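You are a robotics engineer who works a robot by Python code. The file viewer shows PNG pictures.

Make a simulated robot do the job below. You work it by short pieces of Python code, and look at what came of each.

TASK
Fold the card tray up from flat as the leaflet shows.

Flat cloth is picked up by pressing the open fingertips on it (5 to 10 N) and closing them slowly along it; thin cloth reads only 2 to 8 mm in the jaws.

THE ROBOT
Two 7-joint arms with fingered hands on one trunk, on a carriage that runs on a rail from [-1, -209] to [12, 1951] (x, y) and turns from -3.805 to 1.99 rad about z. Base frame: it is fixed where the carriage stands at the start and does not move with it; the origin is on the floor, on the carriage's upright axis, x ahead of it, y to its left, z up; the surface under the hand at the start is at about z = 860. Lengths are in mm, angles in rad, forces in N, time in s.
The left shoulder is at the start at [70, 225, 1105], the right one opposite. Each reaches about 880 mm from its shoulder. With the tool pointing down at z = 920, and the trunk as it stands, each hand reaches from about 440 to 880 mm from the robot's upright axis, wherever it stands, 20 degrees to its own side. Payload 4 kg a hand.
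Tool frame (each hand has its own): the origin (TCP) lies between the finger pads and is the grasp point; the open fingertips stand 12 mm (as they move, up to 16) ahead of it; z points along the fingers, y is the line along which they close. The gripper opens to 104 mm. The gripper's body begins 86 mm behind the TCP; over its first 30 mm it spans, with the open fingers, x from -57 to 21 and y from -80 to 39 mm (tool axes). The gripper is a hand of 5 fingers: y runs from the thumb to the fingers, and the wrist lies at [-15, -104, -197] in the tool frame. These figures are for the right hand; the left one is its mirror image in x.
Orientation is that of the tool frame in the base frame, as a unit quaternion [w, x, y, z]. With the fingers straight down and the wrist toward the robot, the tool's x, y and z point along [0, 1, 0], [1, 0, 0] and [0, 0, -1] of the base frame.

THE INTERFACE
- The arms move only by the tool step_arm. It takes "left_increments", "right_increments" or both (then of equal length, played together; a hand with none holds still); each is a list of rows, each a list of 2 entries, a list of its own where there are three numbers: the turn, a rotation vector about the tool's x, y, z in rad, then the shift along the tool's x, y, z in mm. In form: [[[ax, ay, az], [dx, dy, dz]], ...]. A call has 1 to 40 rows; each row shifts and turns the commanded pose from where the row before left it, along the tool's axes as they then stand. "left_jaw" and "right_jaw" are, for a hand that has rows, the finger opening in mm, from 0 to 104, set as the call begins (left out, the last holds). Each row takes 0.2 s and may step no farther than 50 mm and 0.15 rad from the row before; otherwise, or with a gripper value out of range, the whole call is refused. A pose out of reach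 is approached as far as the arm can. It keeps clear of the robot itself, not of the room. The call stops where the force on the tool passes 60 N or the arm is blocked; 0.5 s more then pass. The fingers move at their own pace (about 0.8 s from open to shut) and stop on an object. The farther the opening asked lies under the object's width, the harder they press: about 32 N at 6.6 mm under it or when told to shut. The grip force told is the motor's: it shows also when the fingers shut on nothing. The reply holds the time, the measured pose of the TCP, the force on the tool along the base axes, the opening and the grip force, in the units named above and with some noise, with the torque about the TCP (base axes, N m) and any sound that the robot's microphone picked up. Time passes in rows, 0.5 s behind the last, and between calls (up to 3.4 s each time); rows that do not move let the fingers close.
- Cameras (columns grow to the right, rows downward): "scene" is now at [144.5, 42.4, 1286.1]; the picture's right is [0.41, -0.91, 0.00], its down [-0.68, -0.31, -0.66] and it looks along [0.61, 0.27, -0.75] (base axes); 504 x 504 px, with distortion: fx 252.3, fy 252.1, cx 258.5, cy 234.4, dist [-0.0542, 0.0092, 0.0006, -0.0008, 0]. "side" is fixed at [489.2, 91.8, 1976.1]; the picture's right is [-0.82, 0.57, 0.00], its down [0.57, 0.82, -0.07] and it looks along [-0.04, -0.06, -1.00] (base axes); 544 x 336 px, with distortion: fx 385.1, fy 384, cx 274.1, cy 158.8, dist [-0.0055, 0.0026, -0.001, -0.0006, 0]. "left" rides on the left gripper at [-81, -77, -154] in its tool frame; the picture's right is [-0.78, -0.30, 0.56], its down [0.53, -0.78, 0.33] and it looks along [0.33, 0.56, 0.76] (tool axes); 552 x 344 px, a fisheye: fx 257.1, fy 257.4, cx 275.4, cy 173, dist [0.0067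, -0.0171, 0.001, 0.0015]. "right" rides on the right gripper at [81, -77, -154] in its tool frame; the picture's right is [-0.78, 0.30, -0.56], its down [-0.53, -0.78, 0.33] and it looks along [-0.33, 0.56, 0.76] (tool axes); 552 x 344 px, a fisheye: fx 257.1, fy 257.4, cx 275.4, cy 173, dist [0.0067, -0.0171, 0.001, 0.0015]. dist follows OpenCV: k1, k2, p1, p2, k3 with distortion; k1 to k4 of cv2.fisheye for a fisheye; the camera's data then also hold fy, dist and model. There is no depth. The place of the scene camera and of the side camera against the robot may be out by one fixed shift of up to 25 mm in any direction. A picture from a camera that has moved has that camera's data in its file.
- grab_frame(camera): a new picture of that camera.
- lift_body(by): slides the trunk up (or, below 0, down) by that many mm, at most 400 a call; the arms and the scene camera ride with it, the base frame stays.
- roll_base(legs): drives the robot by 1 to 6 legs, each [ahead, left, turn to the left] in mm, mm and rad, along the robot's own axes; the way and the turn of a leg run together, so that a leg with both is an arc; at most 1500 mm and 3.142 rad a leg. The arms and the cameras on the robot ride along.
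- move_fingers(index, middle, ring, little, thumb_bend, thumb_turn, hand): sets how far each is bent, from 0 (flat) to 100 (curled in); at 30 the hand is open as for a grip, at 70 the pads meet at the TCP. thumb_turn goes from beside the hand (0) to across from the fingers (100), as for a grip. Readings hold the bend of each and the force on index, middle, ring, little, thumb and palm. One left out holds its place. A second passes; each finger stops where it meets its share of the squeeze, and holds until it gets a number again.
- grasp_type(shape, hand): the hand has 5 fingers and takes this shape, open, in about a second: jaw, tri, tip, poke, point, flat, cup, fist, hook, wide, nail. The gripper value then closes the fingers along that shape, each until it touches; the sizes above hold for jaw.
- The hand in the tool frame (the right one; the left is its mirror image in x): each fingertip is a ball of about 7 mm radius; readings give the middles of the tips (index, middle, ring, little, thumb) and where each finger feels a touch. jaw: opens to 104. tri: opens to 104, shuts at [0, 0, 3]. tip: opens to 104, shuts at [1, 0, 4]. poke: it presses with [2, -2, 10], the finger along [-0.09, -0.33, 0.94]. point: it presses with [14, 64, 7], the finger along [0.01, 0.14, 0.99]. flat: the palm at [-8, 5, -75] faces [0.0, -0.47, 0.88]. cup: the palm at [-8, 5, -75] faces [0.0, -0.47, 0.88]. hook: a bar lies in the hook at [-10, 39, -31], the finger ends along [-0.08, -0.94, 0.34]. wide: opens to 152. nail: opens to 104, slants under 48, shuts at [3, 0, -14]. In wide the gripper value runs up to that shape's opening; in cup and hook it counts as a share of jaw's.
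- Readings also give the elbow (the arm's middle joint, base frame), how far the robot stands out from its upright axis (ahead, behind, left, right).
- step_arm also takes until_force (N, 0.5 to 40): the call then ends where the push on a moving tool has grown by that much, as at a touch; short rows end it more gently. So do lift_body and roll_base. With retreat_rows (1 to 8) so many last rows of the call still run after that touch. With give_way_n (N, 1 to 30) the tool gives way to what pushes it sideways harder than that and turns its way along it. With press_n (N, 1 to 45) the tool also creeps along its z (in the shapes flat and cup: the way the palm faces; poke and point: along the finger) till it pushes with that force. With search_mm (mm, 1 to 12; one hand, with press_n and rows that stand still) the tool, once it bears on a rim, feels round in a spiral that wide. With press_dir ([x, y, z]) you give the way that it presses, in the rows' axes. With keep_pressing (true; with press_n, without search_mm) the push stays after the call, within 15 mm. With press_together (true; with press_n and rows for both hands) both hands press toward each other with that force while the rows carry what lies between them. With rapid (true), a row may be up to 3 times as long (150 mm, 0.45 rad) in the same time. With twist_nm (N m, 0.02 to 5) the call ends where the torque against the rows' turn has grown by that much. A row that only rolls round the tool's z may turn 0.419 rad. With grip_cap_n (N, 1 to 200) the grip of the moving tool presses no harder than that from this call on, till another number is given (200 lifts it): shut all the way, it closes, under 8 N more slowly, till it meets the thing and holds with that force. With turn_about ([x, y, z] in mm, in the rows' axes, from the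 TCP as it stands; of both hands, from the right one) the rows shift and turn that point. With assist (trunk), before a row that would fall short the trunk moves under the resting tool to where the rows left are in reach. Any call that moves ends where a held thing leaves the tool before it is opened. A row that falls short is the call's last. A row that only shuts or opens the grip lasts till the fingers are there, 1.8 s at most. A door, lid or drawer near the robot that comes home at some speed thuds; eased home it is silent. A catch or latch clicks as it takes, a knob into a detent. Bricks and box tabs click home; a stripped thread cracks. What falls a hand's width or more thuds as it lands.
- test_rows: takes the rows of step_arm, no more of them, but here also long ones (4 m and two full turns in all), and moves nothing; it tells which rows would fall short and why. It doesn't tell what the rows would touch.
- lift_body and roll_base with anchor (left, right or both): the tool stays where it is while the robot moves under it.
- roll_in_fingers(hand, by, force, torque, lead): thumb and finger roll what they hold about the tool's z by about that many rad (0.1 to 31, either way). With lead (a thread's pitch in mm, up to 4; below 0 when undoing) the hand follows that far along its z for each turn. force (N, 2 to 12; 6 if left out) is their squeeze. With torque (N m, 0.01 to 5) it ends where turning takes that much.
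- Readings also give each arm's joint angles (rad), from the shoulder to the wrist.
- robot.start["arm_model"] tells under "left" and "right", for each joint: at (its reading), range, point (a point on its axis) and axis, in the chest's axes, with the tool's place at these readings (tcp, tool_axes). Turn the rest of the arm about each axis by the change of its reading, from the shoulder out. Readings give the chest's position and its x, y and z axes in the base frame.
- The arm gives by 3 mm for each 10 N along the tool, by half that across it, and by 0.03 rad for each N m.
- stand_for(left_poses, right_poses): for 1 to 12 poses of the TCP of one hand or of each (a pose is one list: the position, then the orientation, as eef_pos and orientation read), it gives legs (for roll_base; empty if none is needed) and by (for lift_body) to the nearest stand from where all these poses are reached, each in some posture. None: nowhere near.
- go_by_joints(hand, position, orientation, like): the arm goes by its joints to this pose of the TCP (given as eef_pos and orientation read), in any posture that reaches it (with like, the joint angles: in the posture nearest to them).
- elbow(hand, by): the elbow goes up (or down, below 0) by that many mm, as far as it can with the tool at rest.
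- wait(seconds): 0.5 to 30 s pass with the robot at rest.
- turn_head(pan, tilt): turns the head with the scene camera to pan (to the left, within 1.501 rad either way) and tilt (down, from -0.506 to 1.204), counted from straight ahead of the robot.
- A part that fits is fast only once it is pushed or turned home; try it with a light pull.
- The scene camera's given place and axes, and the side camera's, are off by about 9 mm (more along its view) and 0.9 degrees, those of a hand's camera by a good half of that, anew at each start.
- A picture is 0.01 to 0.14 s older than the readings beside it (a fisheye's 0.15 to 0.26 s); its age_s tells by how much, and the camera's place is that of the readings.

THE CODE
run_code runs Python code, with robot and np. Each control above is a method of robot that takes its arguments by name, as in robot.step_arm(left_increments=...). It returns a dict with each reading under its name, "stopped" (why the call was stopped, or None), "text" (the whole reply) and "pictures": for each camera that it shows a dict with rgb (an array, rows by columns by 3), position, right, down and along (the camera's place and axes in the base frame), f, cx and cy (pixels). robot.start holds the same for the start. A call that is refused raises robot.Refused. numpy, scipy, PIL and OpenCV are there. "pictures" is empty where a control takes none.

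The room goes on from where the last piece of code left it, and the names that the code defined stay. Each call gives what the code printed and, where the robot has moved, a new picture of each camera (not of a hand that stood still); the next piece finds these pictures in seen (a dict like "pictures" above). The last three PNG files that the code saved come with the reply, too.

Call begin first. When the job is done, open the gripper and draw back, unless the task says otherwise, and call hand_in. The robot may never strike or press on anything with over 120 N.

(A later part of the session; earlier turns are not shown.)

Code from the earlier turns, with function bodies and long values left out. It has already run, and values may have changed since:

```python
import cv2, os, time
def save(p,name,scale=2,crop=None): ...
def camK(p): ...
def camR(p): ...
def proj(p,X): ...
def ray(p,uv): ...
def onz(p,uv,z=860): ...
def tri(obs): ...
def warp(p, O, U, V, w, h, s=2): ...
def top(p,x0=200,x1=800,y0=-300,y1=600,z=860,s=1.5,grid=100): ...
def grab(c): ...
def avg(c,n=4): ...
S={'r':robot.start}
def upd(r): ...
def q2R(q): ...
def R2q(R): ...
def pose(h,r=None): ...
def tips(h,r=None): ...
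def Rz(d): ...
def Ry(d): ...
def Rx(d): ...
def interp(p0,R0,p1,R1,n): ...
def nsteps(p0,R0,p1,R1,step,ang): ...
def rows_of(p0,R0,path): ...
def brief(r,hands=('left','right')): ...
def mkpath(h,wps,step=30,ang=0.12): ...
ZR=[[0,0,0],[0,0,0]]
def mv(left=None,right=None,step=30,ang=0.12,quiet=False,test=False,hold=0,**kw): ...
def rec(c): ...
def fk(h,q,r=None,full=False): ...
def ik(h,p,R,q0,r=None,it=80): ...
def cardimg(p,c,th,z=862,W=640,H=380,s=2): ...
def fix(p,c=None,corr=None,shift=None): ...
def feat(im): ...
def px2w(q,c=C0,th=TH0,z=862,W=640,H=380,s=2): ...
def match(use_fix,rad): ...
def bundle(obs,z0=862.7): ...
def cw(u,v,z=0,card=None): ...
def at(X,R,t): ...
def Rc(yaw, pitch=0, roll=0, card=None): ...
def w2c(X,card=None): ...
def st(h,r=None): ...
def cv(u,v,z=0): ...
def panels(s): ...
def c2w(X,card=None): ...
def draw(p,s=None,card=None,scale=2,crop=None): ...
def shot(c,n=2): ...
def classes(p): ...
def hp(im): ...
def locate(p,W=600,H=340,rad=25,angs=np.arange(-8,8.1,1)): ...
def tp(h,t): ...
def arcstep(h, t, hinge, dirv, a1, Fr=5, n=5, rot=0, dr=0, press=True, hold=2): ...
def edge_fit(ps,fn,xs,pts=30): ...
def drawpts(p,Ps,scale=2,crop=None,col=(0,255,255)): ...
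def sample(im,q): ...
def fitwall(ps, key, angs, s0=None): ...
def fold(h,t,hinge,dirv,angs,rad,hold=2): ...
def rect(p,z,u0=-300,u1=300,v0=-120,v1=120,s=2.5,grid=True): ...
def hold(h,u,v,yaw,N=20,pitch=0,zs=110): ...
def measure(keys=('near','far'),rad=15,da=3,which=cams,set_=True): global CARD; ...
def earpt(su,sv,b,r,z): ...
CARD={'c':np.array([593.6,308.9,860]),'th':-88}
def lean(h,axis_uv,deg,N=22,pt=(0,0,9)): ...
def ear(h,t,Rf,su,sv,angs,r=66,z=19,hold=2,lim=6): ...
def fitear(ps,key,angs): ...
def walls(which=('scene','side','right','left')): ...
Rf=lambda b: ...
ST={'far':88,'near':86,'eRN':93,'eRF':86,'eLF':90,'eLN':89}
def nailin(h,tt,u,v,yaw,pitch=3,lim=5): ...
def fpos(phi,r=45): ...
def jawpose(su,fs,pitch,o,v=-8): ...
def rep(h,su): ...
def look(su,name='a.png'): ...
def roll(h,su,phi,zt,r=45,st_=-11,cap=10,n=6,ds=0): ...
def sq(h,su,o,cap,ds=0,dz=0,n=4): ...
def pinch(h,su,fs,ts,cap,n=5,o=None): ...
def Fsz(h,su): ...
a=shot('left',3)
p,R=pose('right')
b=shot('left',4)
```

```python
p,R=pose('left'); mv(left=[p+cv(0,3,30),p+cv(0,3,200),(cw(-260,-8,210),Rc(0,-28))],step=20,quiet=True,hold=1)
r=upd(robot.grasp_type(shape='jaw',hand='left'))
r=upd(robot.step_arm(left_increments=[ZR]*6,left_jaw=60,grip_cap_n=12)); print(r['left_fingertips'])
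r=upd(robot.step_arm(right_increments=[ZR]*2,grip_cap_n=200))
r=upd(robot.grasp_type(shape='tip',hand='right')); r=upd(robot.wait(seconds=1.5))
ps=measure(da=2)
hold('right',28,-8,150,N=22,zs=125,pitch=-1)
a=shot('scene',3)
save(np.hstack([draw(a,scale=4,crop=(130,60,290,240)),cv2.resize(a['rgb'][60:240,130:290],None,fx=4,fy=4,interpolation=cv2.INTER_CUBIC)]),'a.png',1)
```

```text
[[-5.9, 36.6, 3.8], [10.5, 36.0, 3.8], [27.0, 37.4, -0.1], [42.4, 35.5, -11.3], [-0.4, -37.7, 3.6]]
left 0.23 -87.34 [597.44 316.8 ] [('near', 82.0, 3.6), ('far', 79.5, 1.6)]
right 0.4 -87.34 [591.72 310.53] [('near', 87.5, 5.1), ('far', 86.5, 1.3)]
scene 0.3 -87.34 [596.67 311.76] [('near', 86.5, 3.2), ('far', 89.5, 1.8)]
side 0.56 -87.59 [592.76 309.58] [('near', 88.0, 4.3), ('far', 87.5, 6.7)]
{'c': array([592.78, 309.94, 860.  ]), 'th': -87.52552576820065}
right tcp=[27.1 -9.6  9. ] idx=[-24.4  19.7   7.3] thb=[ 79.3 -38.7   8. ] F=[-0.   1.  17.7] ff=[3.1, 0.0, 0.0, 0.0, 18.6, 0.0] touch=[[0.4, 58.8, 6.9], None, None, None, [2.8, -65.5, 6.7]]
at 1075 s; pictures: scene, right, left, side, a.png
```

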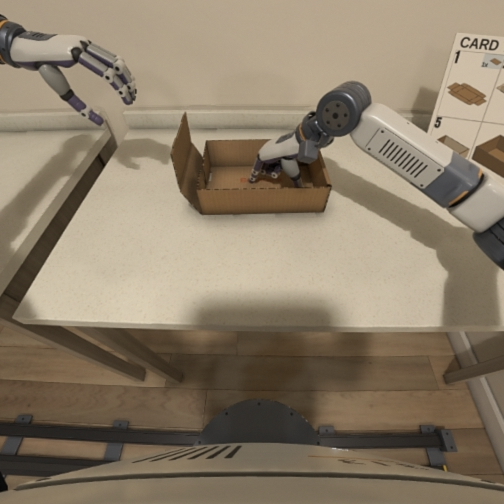

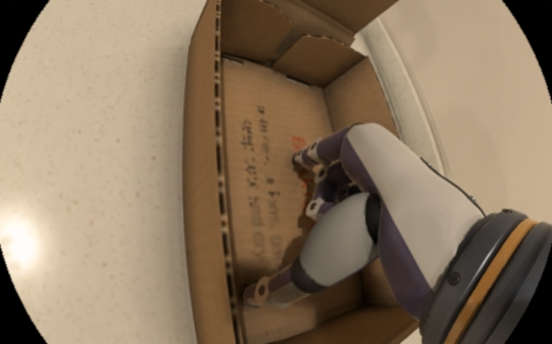

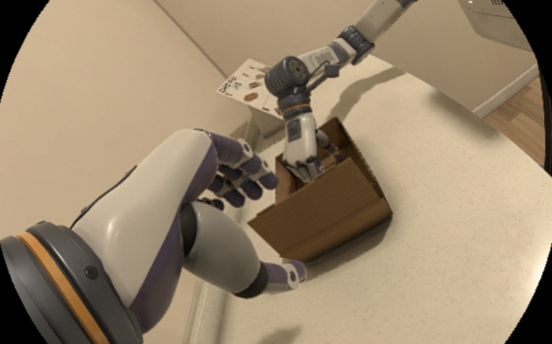

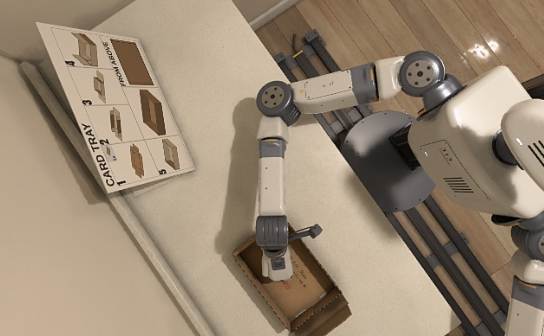

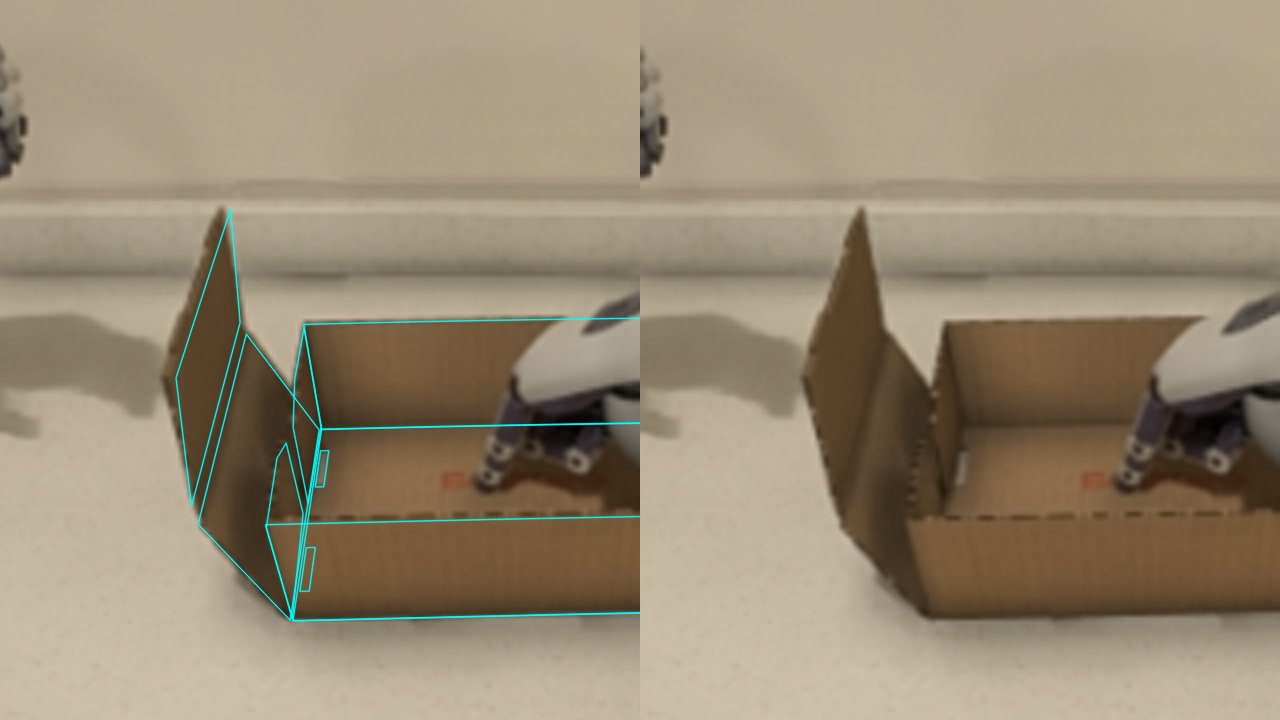

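```python
lean('right',(-0.5,-0.87),1.8,N=22)
CARD={'c':cw(-1.5,0),'th':CARD['th']}
h='left';su=-1;o=60
mv(left=[jawpose(su,(-75,170),-28,o),jawpose(su,(-56,126),-28,o)],step=12,quiet=True,hold=1); rep(h,su)
for wps in ([(-25,127),(0,128)],[fpos(40)],[fpos(52),fpos(65)],[fpos(76),fpos(86)]):
    mv(left=[jawpose(su,w,-28,o) for w in wps],step=5,quiet=True,hold=3)
    if rep(h,su)>9: break
look(su)
```

```text
right tcp=[26.8 -9.4  8.6] idx=[-24.6  19.9   6.5] thb=[ 78.9 -38.9   9.1] F=[ 2.8  0.1 22. ] ff=[9.8, 0.1, 0.0, 0.1, 12.7, 0.0] touch=[[0.2, 59.0, 6.5], None, None, None, [2.6, -65.8, 7.0]] 
mid=[-57.1 124.9] thb=[-122.3   90.2] Fs=0.5 Fv=-0.8 Fz=-0.2 open=60.0 grip=0.0 ff=[0.1, 0.0, 0.0, 0.1, 0.0, 0.1] 
mid=[  0. 129.] thb=[-64.9  94.3] Fs=-0.3 Fv=0.4 Fz=0.4 open=59.3 grip=0.2 ff=[0.5, 0.1, 0.0, 0.0, 0.0, 0.1] 
    > left_touch: [[-10.1, 39.0, 12.0], -, -, -, -]
mid=[ 22.5 123.1] thb=[-42.8  89. ] Fs=-0.8 Fv=0.2 Fz=0.6 open=60.2 grip=0.0 ff=[1.1, 0.0, 0.1, 0.0, 0.1, 0.0] 
    > left_touch: [[-9.5, 39.5, 12.0], -, -, -, -]
mid=[ 42.7 113.2] thb=[-24.2  77.6] Fs=-1.3 Fv=0.6 Fz=1.8 open=60.7 grip=0.0 ff=[1.8, 0.3, 0.0, 0.0, 0.1, 0.0] 
    > left_touch: [[-10.0, 39.9, 11.9], [8.8, 37.2, 12.0], -, -, -]
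mid=[51.  95.3] thb=[-15.2  60.9] Fs=-0.8 Fv=1.0 Fz=2.1 open=60.1 grip=0.1 ff=[0.0, 2.2, 0.1, 0.2, 0.0, 0.0] 
    > left_touch: [-, [10.0, 36.2, 11.4], -, -, -]
at 1090 s; pictures: scene, left, side, a.png
```

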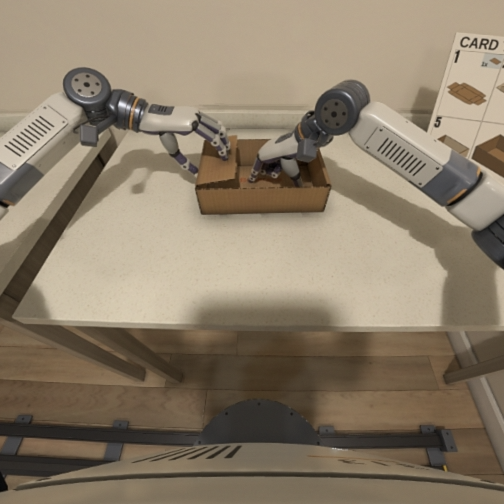

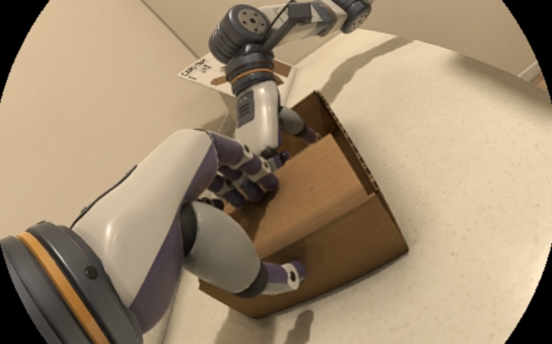

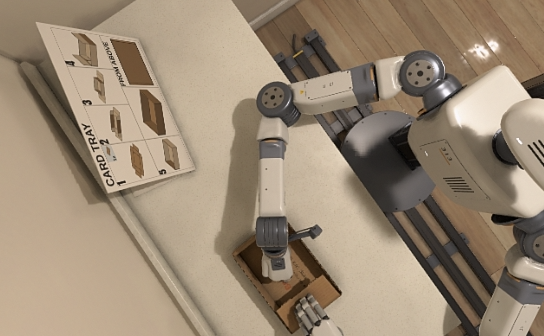

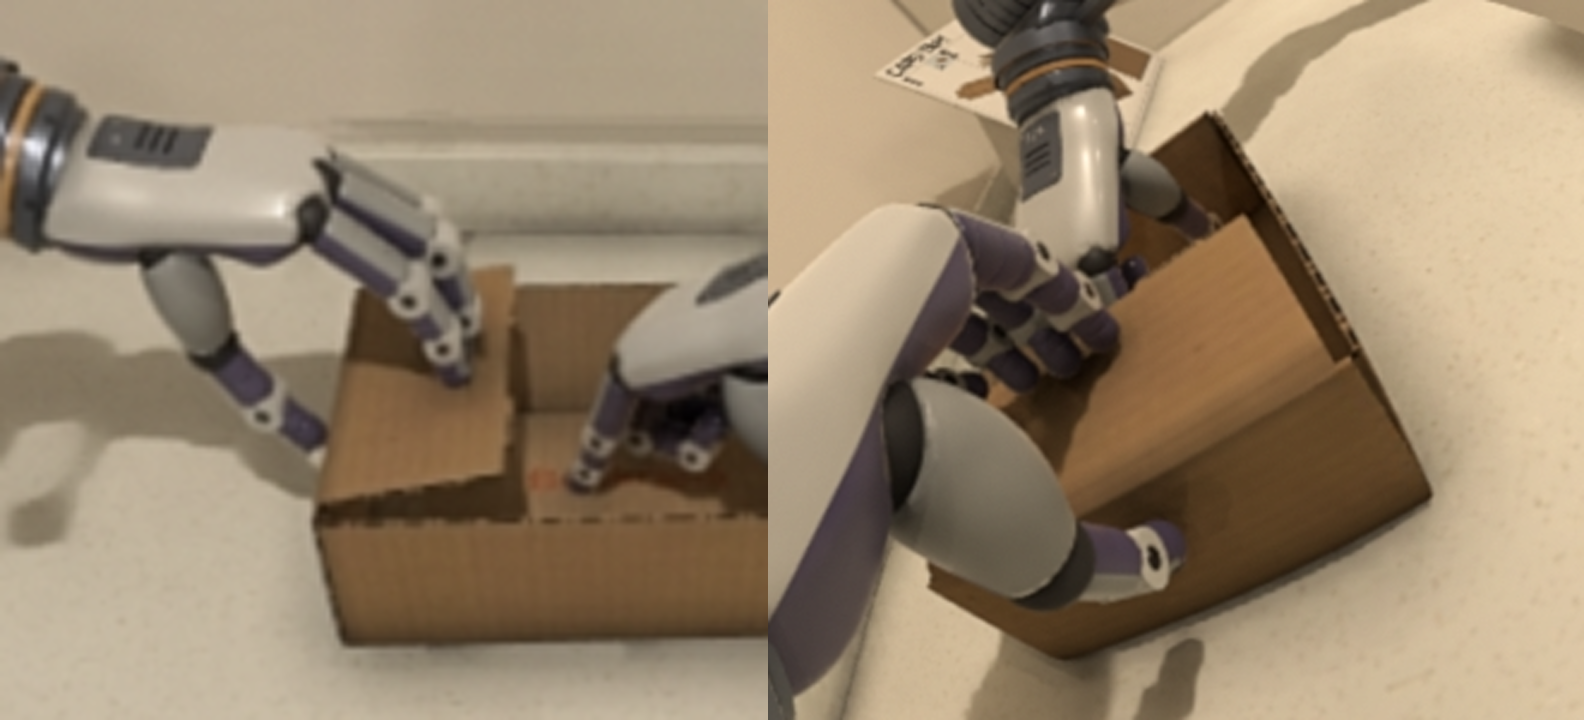

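```python
ok=True
for phi,zt,r_ in ((97,56,45),(112,51,45),(126,47,45),(140,41,48),(151,33,53),(158,26,58)):
    if roll('left',-1,phi,zt,r=r_,st_=-10.5)>8: ok=False; break
if ok: pinch('left',-1,(36,17),(-10,20),12)
a=shot('right',3); save(a,'a.png',4,(170,0,450,200)); st('right')
```

```text
phi=97 o=55.0 pitch=-24.4 f=[52.4 85.9] mid=[52.5 85.4] thb=[-11.9  57.2] Fs=-0.9 Fv=0.1 Fz=2.2 open=55.4 grip=0.1 ff=[0.0, 1.8, 0.0, 0.0, 0.0, 0.0] 
    > left_touch: [-, [11.6, 35.0, 12.0], -, -, -]
phi=112 o=51.9 pitch=-18.2 f=[52.4 73.1] mid=[51.9 72.7] thb=[-11.5  52.8] Fs=-0.5 Fv=0.6 Fz=2.1 open=51.0 grip=0.1 ff=[0.1, 1.9, 0.0, 0.0, 0.0, 0.1] stopped in row 9 (left hand): the held thing left the tool; the commanded pose is now the measured one
    > left_touch: [-, [10.6, 33.8, 12.0], -, -, -]
    > stopped in row 9 (left hand): the held thing left the tool; the commanded pose is now the measured one
phi=126 o=47.0 pitch=-12.4 f=[49.4 61.5] mid=[48.8 63. ] thb=[-10.   51.2] Fs=-1.6 Fv=0.5 Fz=2.9 open=44.5 grip=0.9 ff=[0.0, 1.8, 0.1, 0.1, 1.4, 0.0] 
    > left_touch: [-, [12.4, 29.2, 12.5], -, -, [0.2, -23.2, 4.6]]
phi=140 o=42.2 pitch=-6.5 f=[45.8 48.8] mid=[46.7 48.3] thb=[-9.2 43.1] Fs=-0.2 Fv=0.2 Fz=2.7 open=42.2 grip=0.8 ff=[0.0, 0.3, 1.4, 0.1, 0.7, 0.1] 
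    > left_touch: [-, -, [29.0, 21.2, 5.0], -, [-0.1, -20.9, 3.8]]
phi=151 o=37.8 pitch=-3.0 f=[41.8 37. ] mid=[41.9 37.1] thb=[-9.2 35.8] Fs=-1.5 Fv=-0.5 Fz=2.9 open=36.2 grip=0.7 ff=[0.2, 0.3, 1.0, 0.1, 1.5, 0.0] 
    > left_touch: [-, [11.0, 19.2, 7.2], [27.5, 16.7, 3.1], -, [0.3, -18.9, 2.7]]
phi=158 o=34.3 pitch=-1.0 f=[38.4 28.1] mid=[36.7 28.5] thb=[-10.7  28.2] Fs=-0.2 Fv=0.0 Fz=1.7 open=34.3 grip=1.1 ff=[0.0, 0.0, 1.7, 0.0, 0.7, 0.0] 
    > left_touch: [-, -, [26.9, 14.9, 2.5], -, [-0.1, -17.2, 2.7]]
o=31.4 pitch=5.3 mid=[34.5 16.2] thb=[-10.3  21.2] Fs=-0.2 Fv=-0.4 Fz=1.6 open=31.2 grip=1.6 ff=[0.0, 0.0, 1.6, 0.0, 1.8, 0.0] 
    > left_touch: [-, -, [26.9, 14.0, 3.2], -, [0.3, -16.1, 1.7]]
right tcp=[28.6 -8.6 10. ] idx=[-23.9  21.3   9.2] thb=[ 80.4 -39.2  10.8] F=[ 3.  -0.1 22.1] ff=[8.9, 0.0, 0.0, 0.1, 13.0, 0.0] touch=[[0.1, 60.2, 6.0], None, None, None, [3.6, -65.0, 6.6]]
at 1108 s; pictures: scene, left, side, a.png
```

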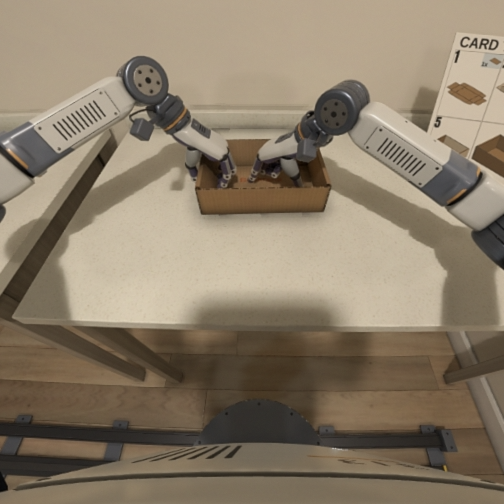

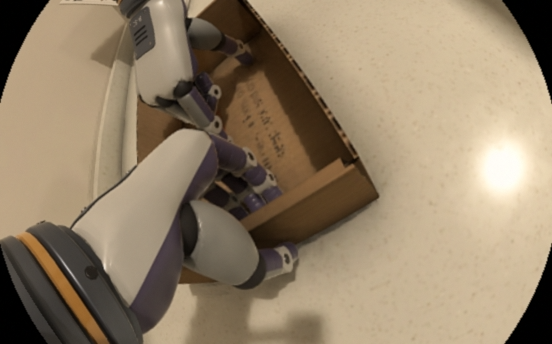

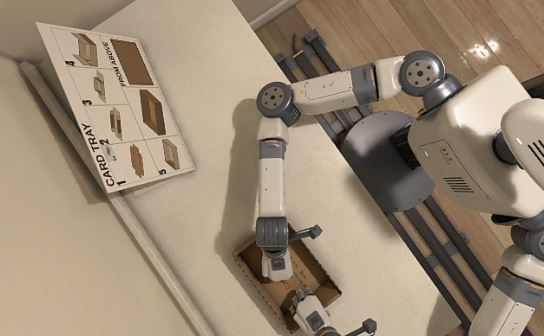

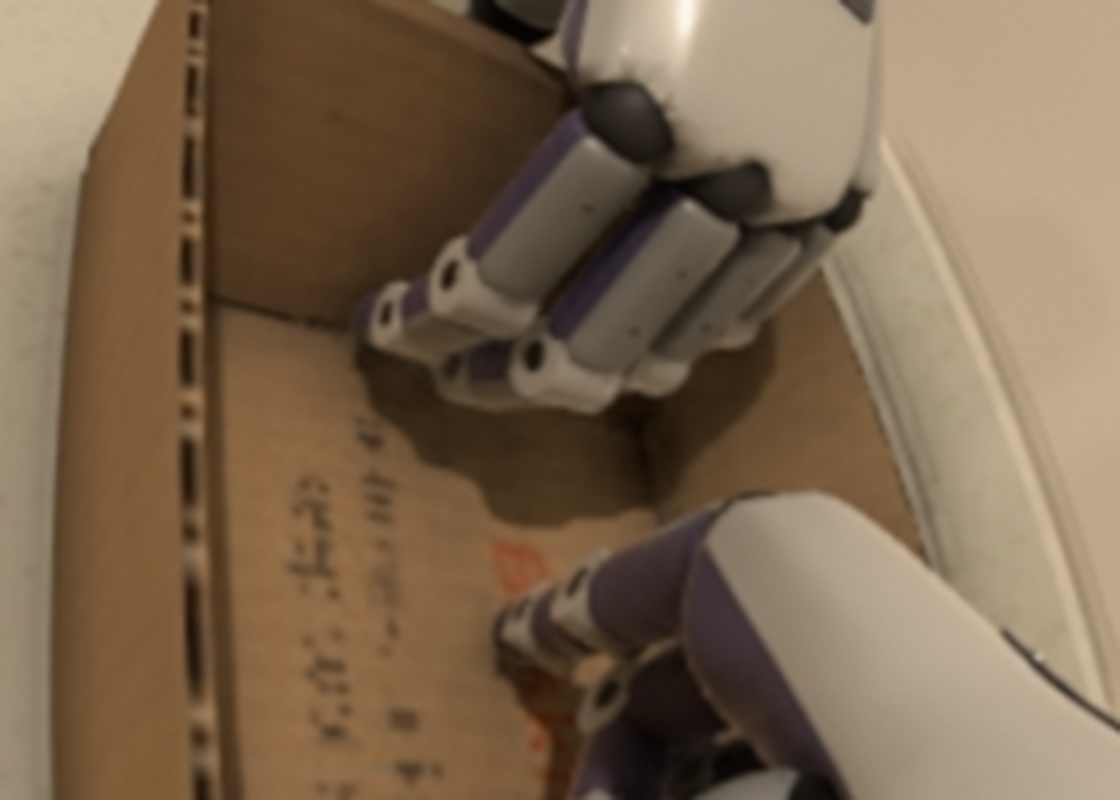

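```python
sq('left',-1,26,14,ds=-2.5,dz=2)
for o,cap in ((22,16),(18.5,20),(15,24),(11,24),(7,20)):
    fs,fz=Fsz('left',-1)
    sq('left',-1,o,cap,ds=float(np.clip(-1.6+0.3*fs,-3,1)),dz=float(np.clip(0.8+0.25*(fz+2),-1,2.5)) if o>8 else -0.5)
    if 'click' in S['r']['text'] or S['r']['left_opening']>o+5: break
a=shot('right',3); save(a,'a.png',4,(170,0,450,200)); st('right')
```

```text
o=26 cap=14 mid=[29.2 18.1] thb=[-10.4  23.3] Fs=0.4 Fv=0.1 Fz=-0.2 open=25.9 grip=3.7 ff=[2.2, 1.1, 1.4, 0.1, 4.0, 0.0] 
    > left_touch: [[-6.0, 15.5, 6.2], [10.6, 15.2, 6.2], [28.1, 14.1, 3.5], -, [0.4, -14.4, 2.4]]
o=22 cap=16 mid=[27.9 18.9] thb=[-10.7  23.3] Fs=2.3 Fv=1.2 Fz=0.1 open=24.4 grip=11.0 ff=[2.1, 1.7, 1.2, 0.1, 2.8, 0.1] 
    > left_touch: [[-6.0, 14.2, 6.1], [10.5, 15.3, 5.5], [28.8, 13.4, 2.8], -, [-0.3, -12.5, 2.2]]
o=18.5 cap=20 mid=[23.4 21.4] thb=[-11.1  25.1] Fs=0.4 Fv=0.7 Fz=0.0 open=20.7 grip=6.3 ff=[1.4, 1.0, 0.1, 0.1, 2.5, 0.1] 
    > left_touch: [[-5.9, 10.6, 4.8], [10.6, 11.4, 5.5], -, -, [-0.1, -10.9, 1.7]]
o=15 cap=24 mid=[18.3 22.6] thb=[-9.7 25.6] Fs=-2.3 Fv=0.7 Fz=0.1 open=15.8 grip=4.3 ff=[2.5, 1.0, 0.3, 0.1, 5.9, 0.0] 
    > left_touch: [[-6.1, 7.6, 2.9], [10.6, 8.0, 3.7], [27.3, 8.1, 0.3], -, [0.3, -8.7, 1.4]]
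o=11 cap=24 mid=[18.2 24.6] thb=[-9.  27.5] Fs=1.4 Fv=0.0 Fz=0.0 open=10.7 grip=1.5 ff=[2.1, 1.7, 0.8, 0.4, 3.0, 0.1] 
    > left_touch: [[-6.0, 8.3, 5.3], [11.4, 8.3, 5.9], [28.4, 8.0, 1.4], [43.1, 4.4, -10.7], [0.0, -7.9, 3.2]]
o=7 cap=20 mid=[11.6 24.8] thb=[-8.3 28.2] Fs=-2.8 Fv=-0.2 Fz=0.2 open=8.8 grip=10.6 ff=[4.3, 1.5, 0.7, 0.2, 9.2, 0.0] 
    > left_touch: [[-5.0, 4.1, 4.7], [11.0, 5.1, 4.5], [27.8, 4.7, 0.3], -, [-0.5, -4.5, 2.9]]
right tcp=[28.3 -8.3  9.9] idx=[-24.3  21.    8.2] thb=[ 80.2 -38.9  10.7] F=[ 3.3 -0.2 22.4] ff=[9.1, 0.0, 0.0, 0.0, 13.0, 0.0] touch=[[0.1, 59.9, 6.4], None, None, None, [3.8, -66.0, 7.4]]
at 1124 s; pictures: scene, left, side, a.png
```

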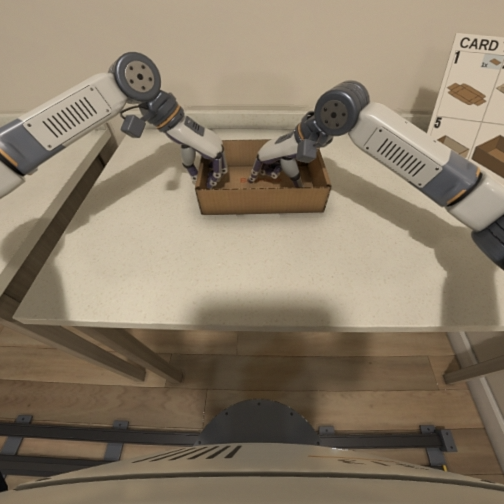

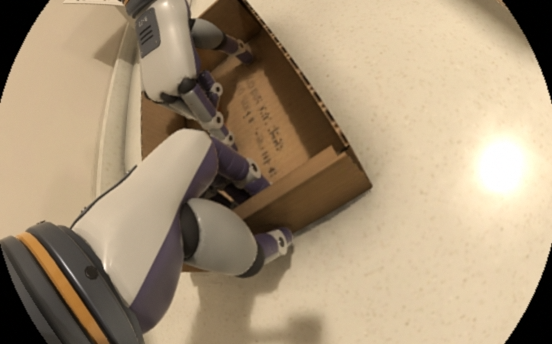

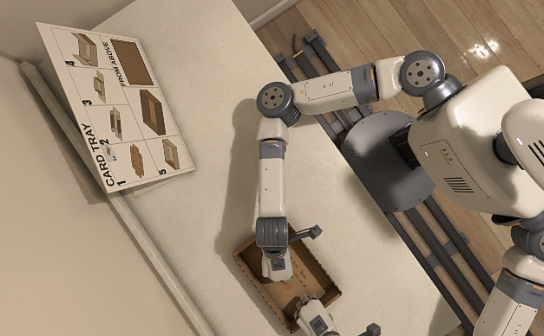

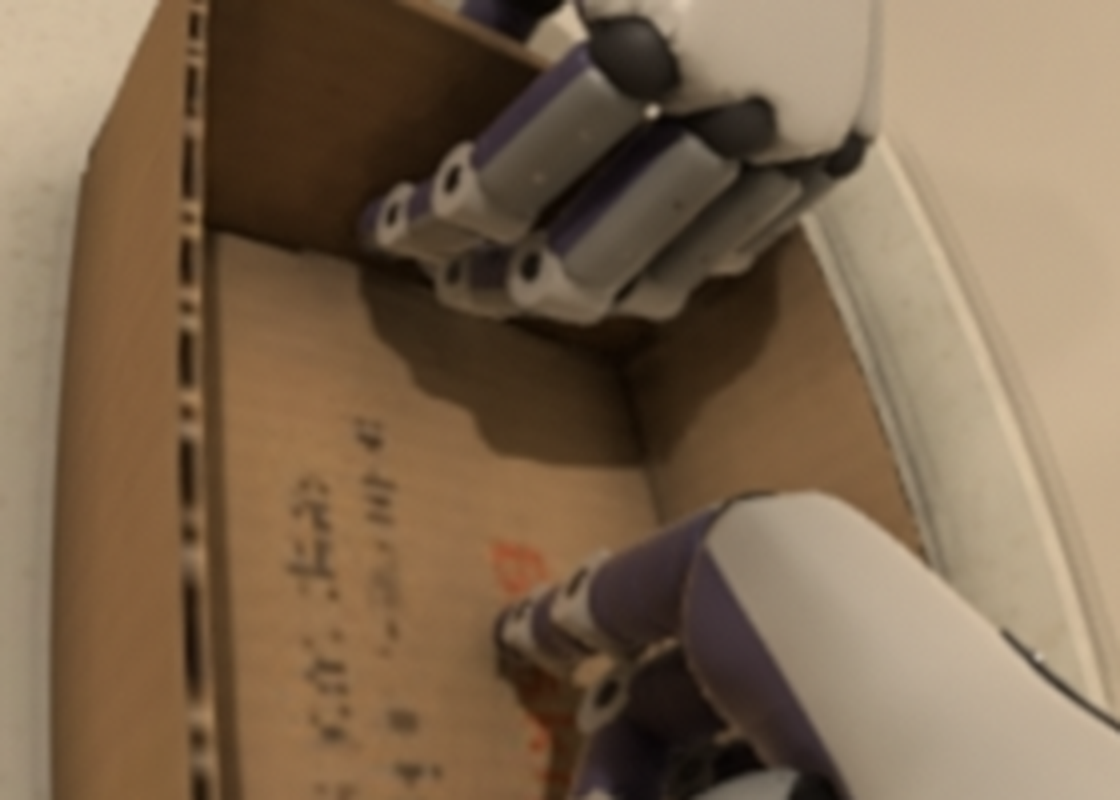

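```python
sq('left',-1,7,18,ds=-0.5,dz=-2)
if 'click' not in S['r']['text']: sq('left',-1,3.5,14,ds=0,dz=-2)
a=shot('right',3); save(a,'a.png',4,(170,0,450,200)); st('right')
```

```text
o=7 cap=18 mid=[10.5 22.7] thb=[-11.3  26.1] Fs=0.1 Fv=0.1 Fz=1.4 open=7.1 grip=1.7 ff=[1.1, 1.0, 0.6, 0.0, 2.6, 0.0] 
    > left_touch: [[-5.6, 4.2, 3.8], [11.5, 3.5, 4.0], [26.6, 3.8, 0.3], -, [0.4, -5.8, 1.8]]
    > heard: click, click, click, click
right tcp=[28.4 -8.4  9.9] idx=[-24.6  22.    8. ] thb=[ 80.2 -39.   10.7] F=[ 2.7  0.3 21.7] ff=[8.6, 0.1, 0.1, 0.0, 13.3, 0.0] touch=[[-0.1, 60.7, 6.0], None, None, None, [4.2, -65.8, 6.8]] 
   >> heard: click, click, click, click
at 1130 s; pictures: scene, side, a.png
```

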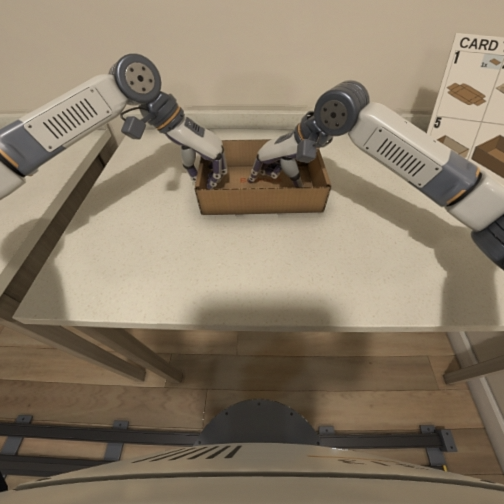

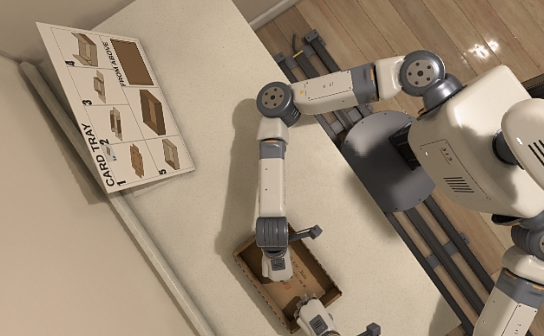

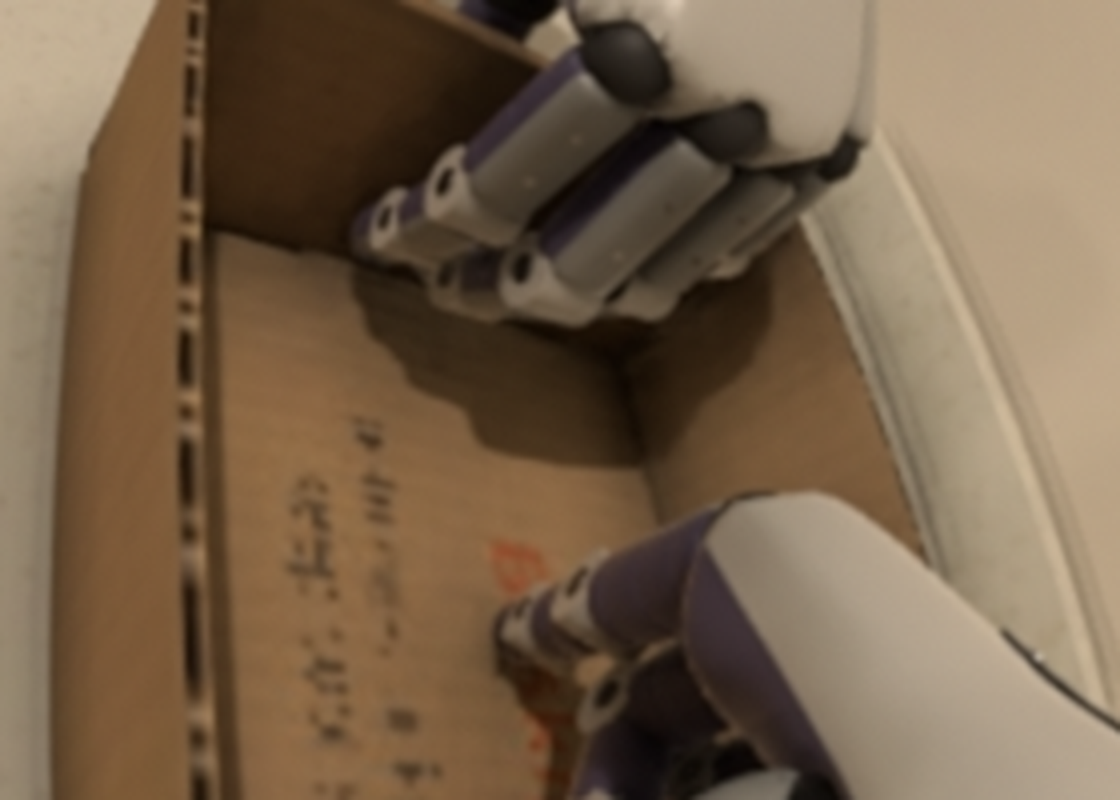

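```python
import inspect
sq('left',-1,3.5,12,ds=0,dz=-2)
sq('left',-1,32,12)
p,R=pose('left')
mv(left=[(p+[0,0,25],Rc(0)),p+[0,0,110],(cw(-230,-20,170),Rc(15))],step=10)
print(S['r']['text'].split('\n')[-1])
pr=shot('right'); save(pr,'r.png',2)
ps=shot('scene'); save(ps,'s.png',2)
```

```text
o=3.5 cap=12 mid=[12.2 19.4] thb=[-7.3 22. ] Fs=-1.0 Fv=-0.4 Fz=2.8 open=6.5 grip=12.5 ff=[5.0, 2.9, 2.1, 0.0, 11.1, 0.0] 
    > left_touch: [[-6.6, 3.9, 3.9], [10.9, 5.3, 4.3], [27.6, 5.4, 0.9], -, [0.1, -5.2, 1.9]]
o=32 cap=12 mid=[24.  18.8] thb=[-22.8  23.8] Fs=-0.1 Fv=-0.1 Fz=0.5 open=31.7 grip=0.2 ff=[0.0, 0.0, 0.0, 0.0, 0.1, 0.1] 
t=1141.6 stopped=None
 left: p=[560.9, 539.4, 1030.6] q=[0.0, 0.989, 0.15, 0.0] F=[0.3, 0.2, -0.2] M=[0.01, 0.0, 0.03] open=31.7 ff=[0.1, 0.1, 0.1, 0.1, 0.1, 0.0]
  > right_still pressing with: 22
  > right_touch: [[0.0, 61.0, 5.8], -, -, -, [4.0, -65.9, 6.6]]
  > left joints allow a turn about the tool's z of: [2.094, -3.84]
head pan, tilt: [0.002, 0.899]
at 1142 s; pictures: scene, left, side, r.png, s.png
```

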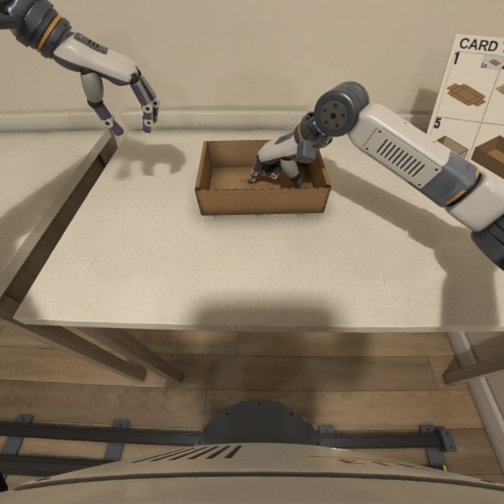

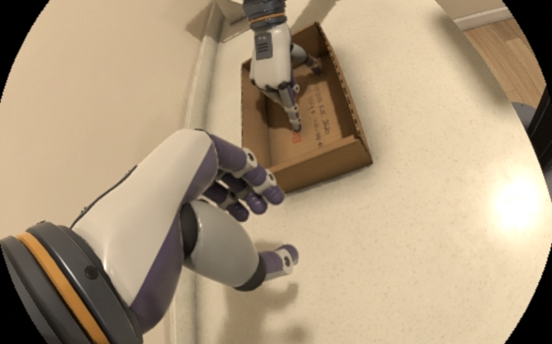

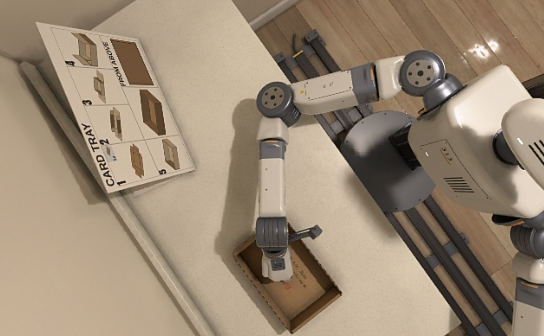

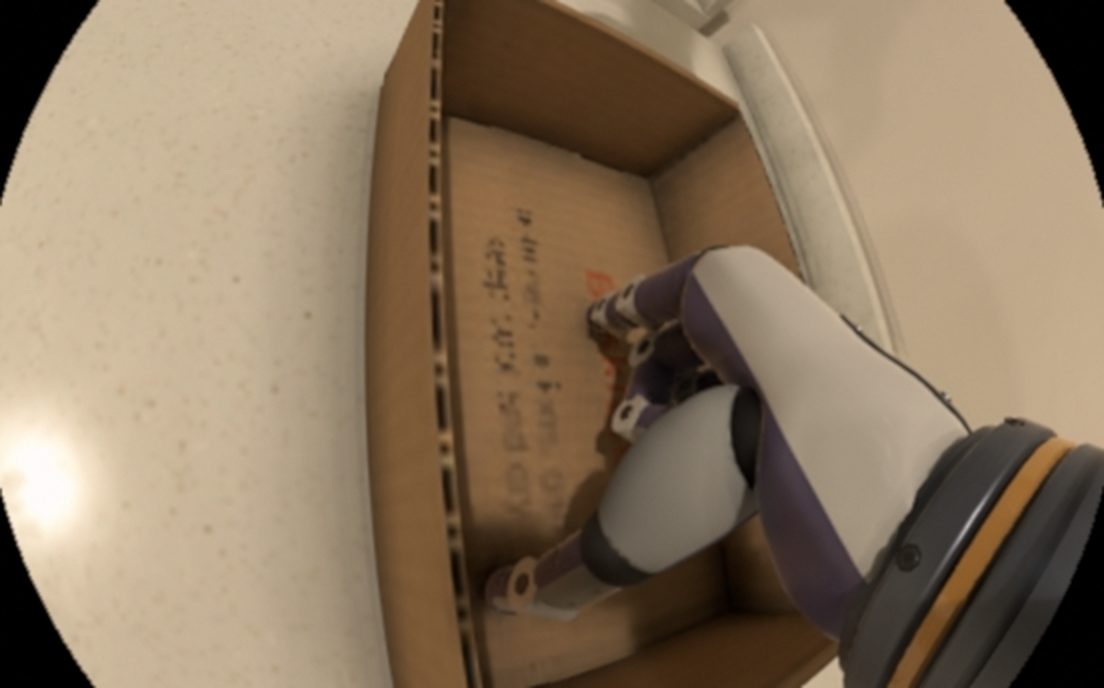

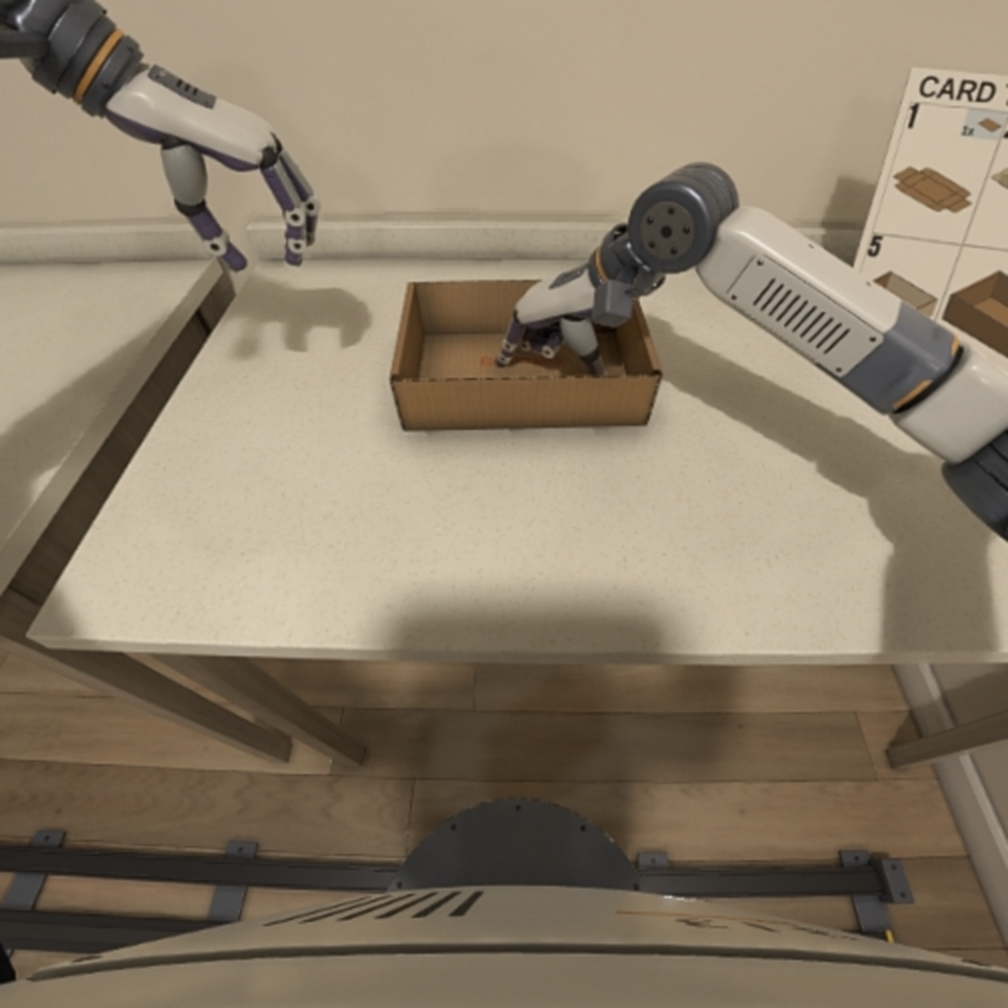

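```python
p,R=pose('right')
mv(right=[p+[0,0,15],p+[0,0,140]],step=10)
pr=shot('right',3); save(pr,'r.png',2)
pl=shot('left',3); save(pl,'l.png',3,crop=(200,0,420,220))
ps=shot('scene',3); save(ps,'s.png',5,crop=(170,110,360,240))
print(S['r']['text'])
```

```text
t=1147.7 stopped=None
 right: p=[586.3, 283.1, 996.7] q=[0.0, 0.236, 0.972, -0.006] F=[-0.1, -1.0, -0.2] M=[0.01, 0.0, 0.05] open=93.8 ff=[0.0, 0.0, 0.0, 0.0, 0.0, 0.0]
  > right joints allow a turn about the tool's z of: [3.142, -1.571]
time: 1147.7
left_eef_pos: [564.9, 540.1, 1029.2]
left_orientation: [0.0, 0.989, 0.149, -0.002]
left_contact_force: [0.0, 0.3, -0.4]
left_moment: [0.01, -0.03, -0.03]
left_opening: 31.7
left_grip_force: 0.1
left_shape: jaw
left_bend: [58.0, 58.0, 57.0, 58.0, 58.0, 100.0]
left_finger forces: [0.1, 0.1, 0.1, 0.1, 0.1, 0.0]
left_fingertips: [[-5.6, 23.1, 4.1], [11.1, 22.9, 3.7], [27.8, 23.8, 0.4], [43.1, 25.0, -12.1], [0.8, -24.3, 3.2]]
left_joint angles: [1.477, 0.897, -1.066, 1.536, 1.876, -1.475, -0.602]
left_elbow: [295.3, 792.9, 1094.5]
right_eef_pos: [586.3, 283.1, 996.7]
right_orientation: [0.0, 0.236, 0.972, -0.006]
right_contact_force: [-0.1, -1.0, -0.2]
right_moment: [0.01, 0.0, 0.05]
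right_opening: 93.8
right_grip_force: 0.0
right_shape: tip
right_bend: [30.0, 93.0, 95.0, 96.0, 33.0, 97.0]
right_finger forces: [0.0, 0.0, 0.0, 0.0, 0.0, 0.0]
right_fingertips: [[-0.1, 59.7, 1.8], [-9.4, -3.5, -46.9], [-25.1, -7.0, -55.2], [-35.9, -7.8, -62.6], [0.6, -59.8, 2.2]]
right_joint angles: [1.356, 0.449, -0.979, 1.562, 1.4, -1.424, -0.082]
right_elbow: [383.3, -44.6, 1049.9]
right joints allow a turn about the tool's z of: [3.142, -1.571]
trunk travel left (down, up): [-601.0, 339.0]
robot x, y, heading: [2.1, 314.2, 0.005]
stands out: [650.0, 228.0, 1860.0, 742.0]
chest position: [1.3, 311.8, 1105.4]
chest axes: [[1.0, 0.0038, 0.0001], [-0.0038, 1.0, 0.0], [-0.0001, 0.0, 1.0]]
head pan, tilt: [0.002, 0.899]
at 1149 s; pictures: scene, right, side, r.png, l.png, s.png
```

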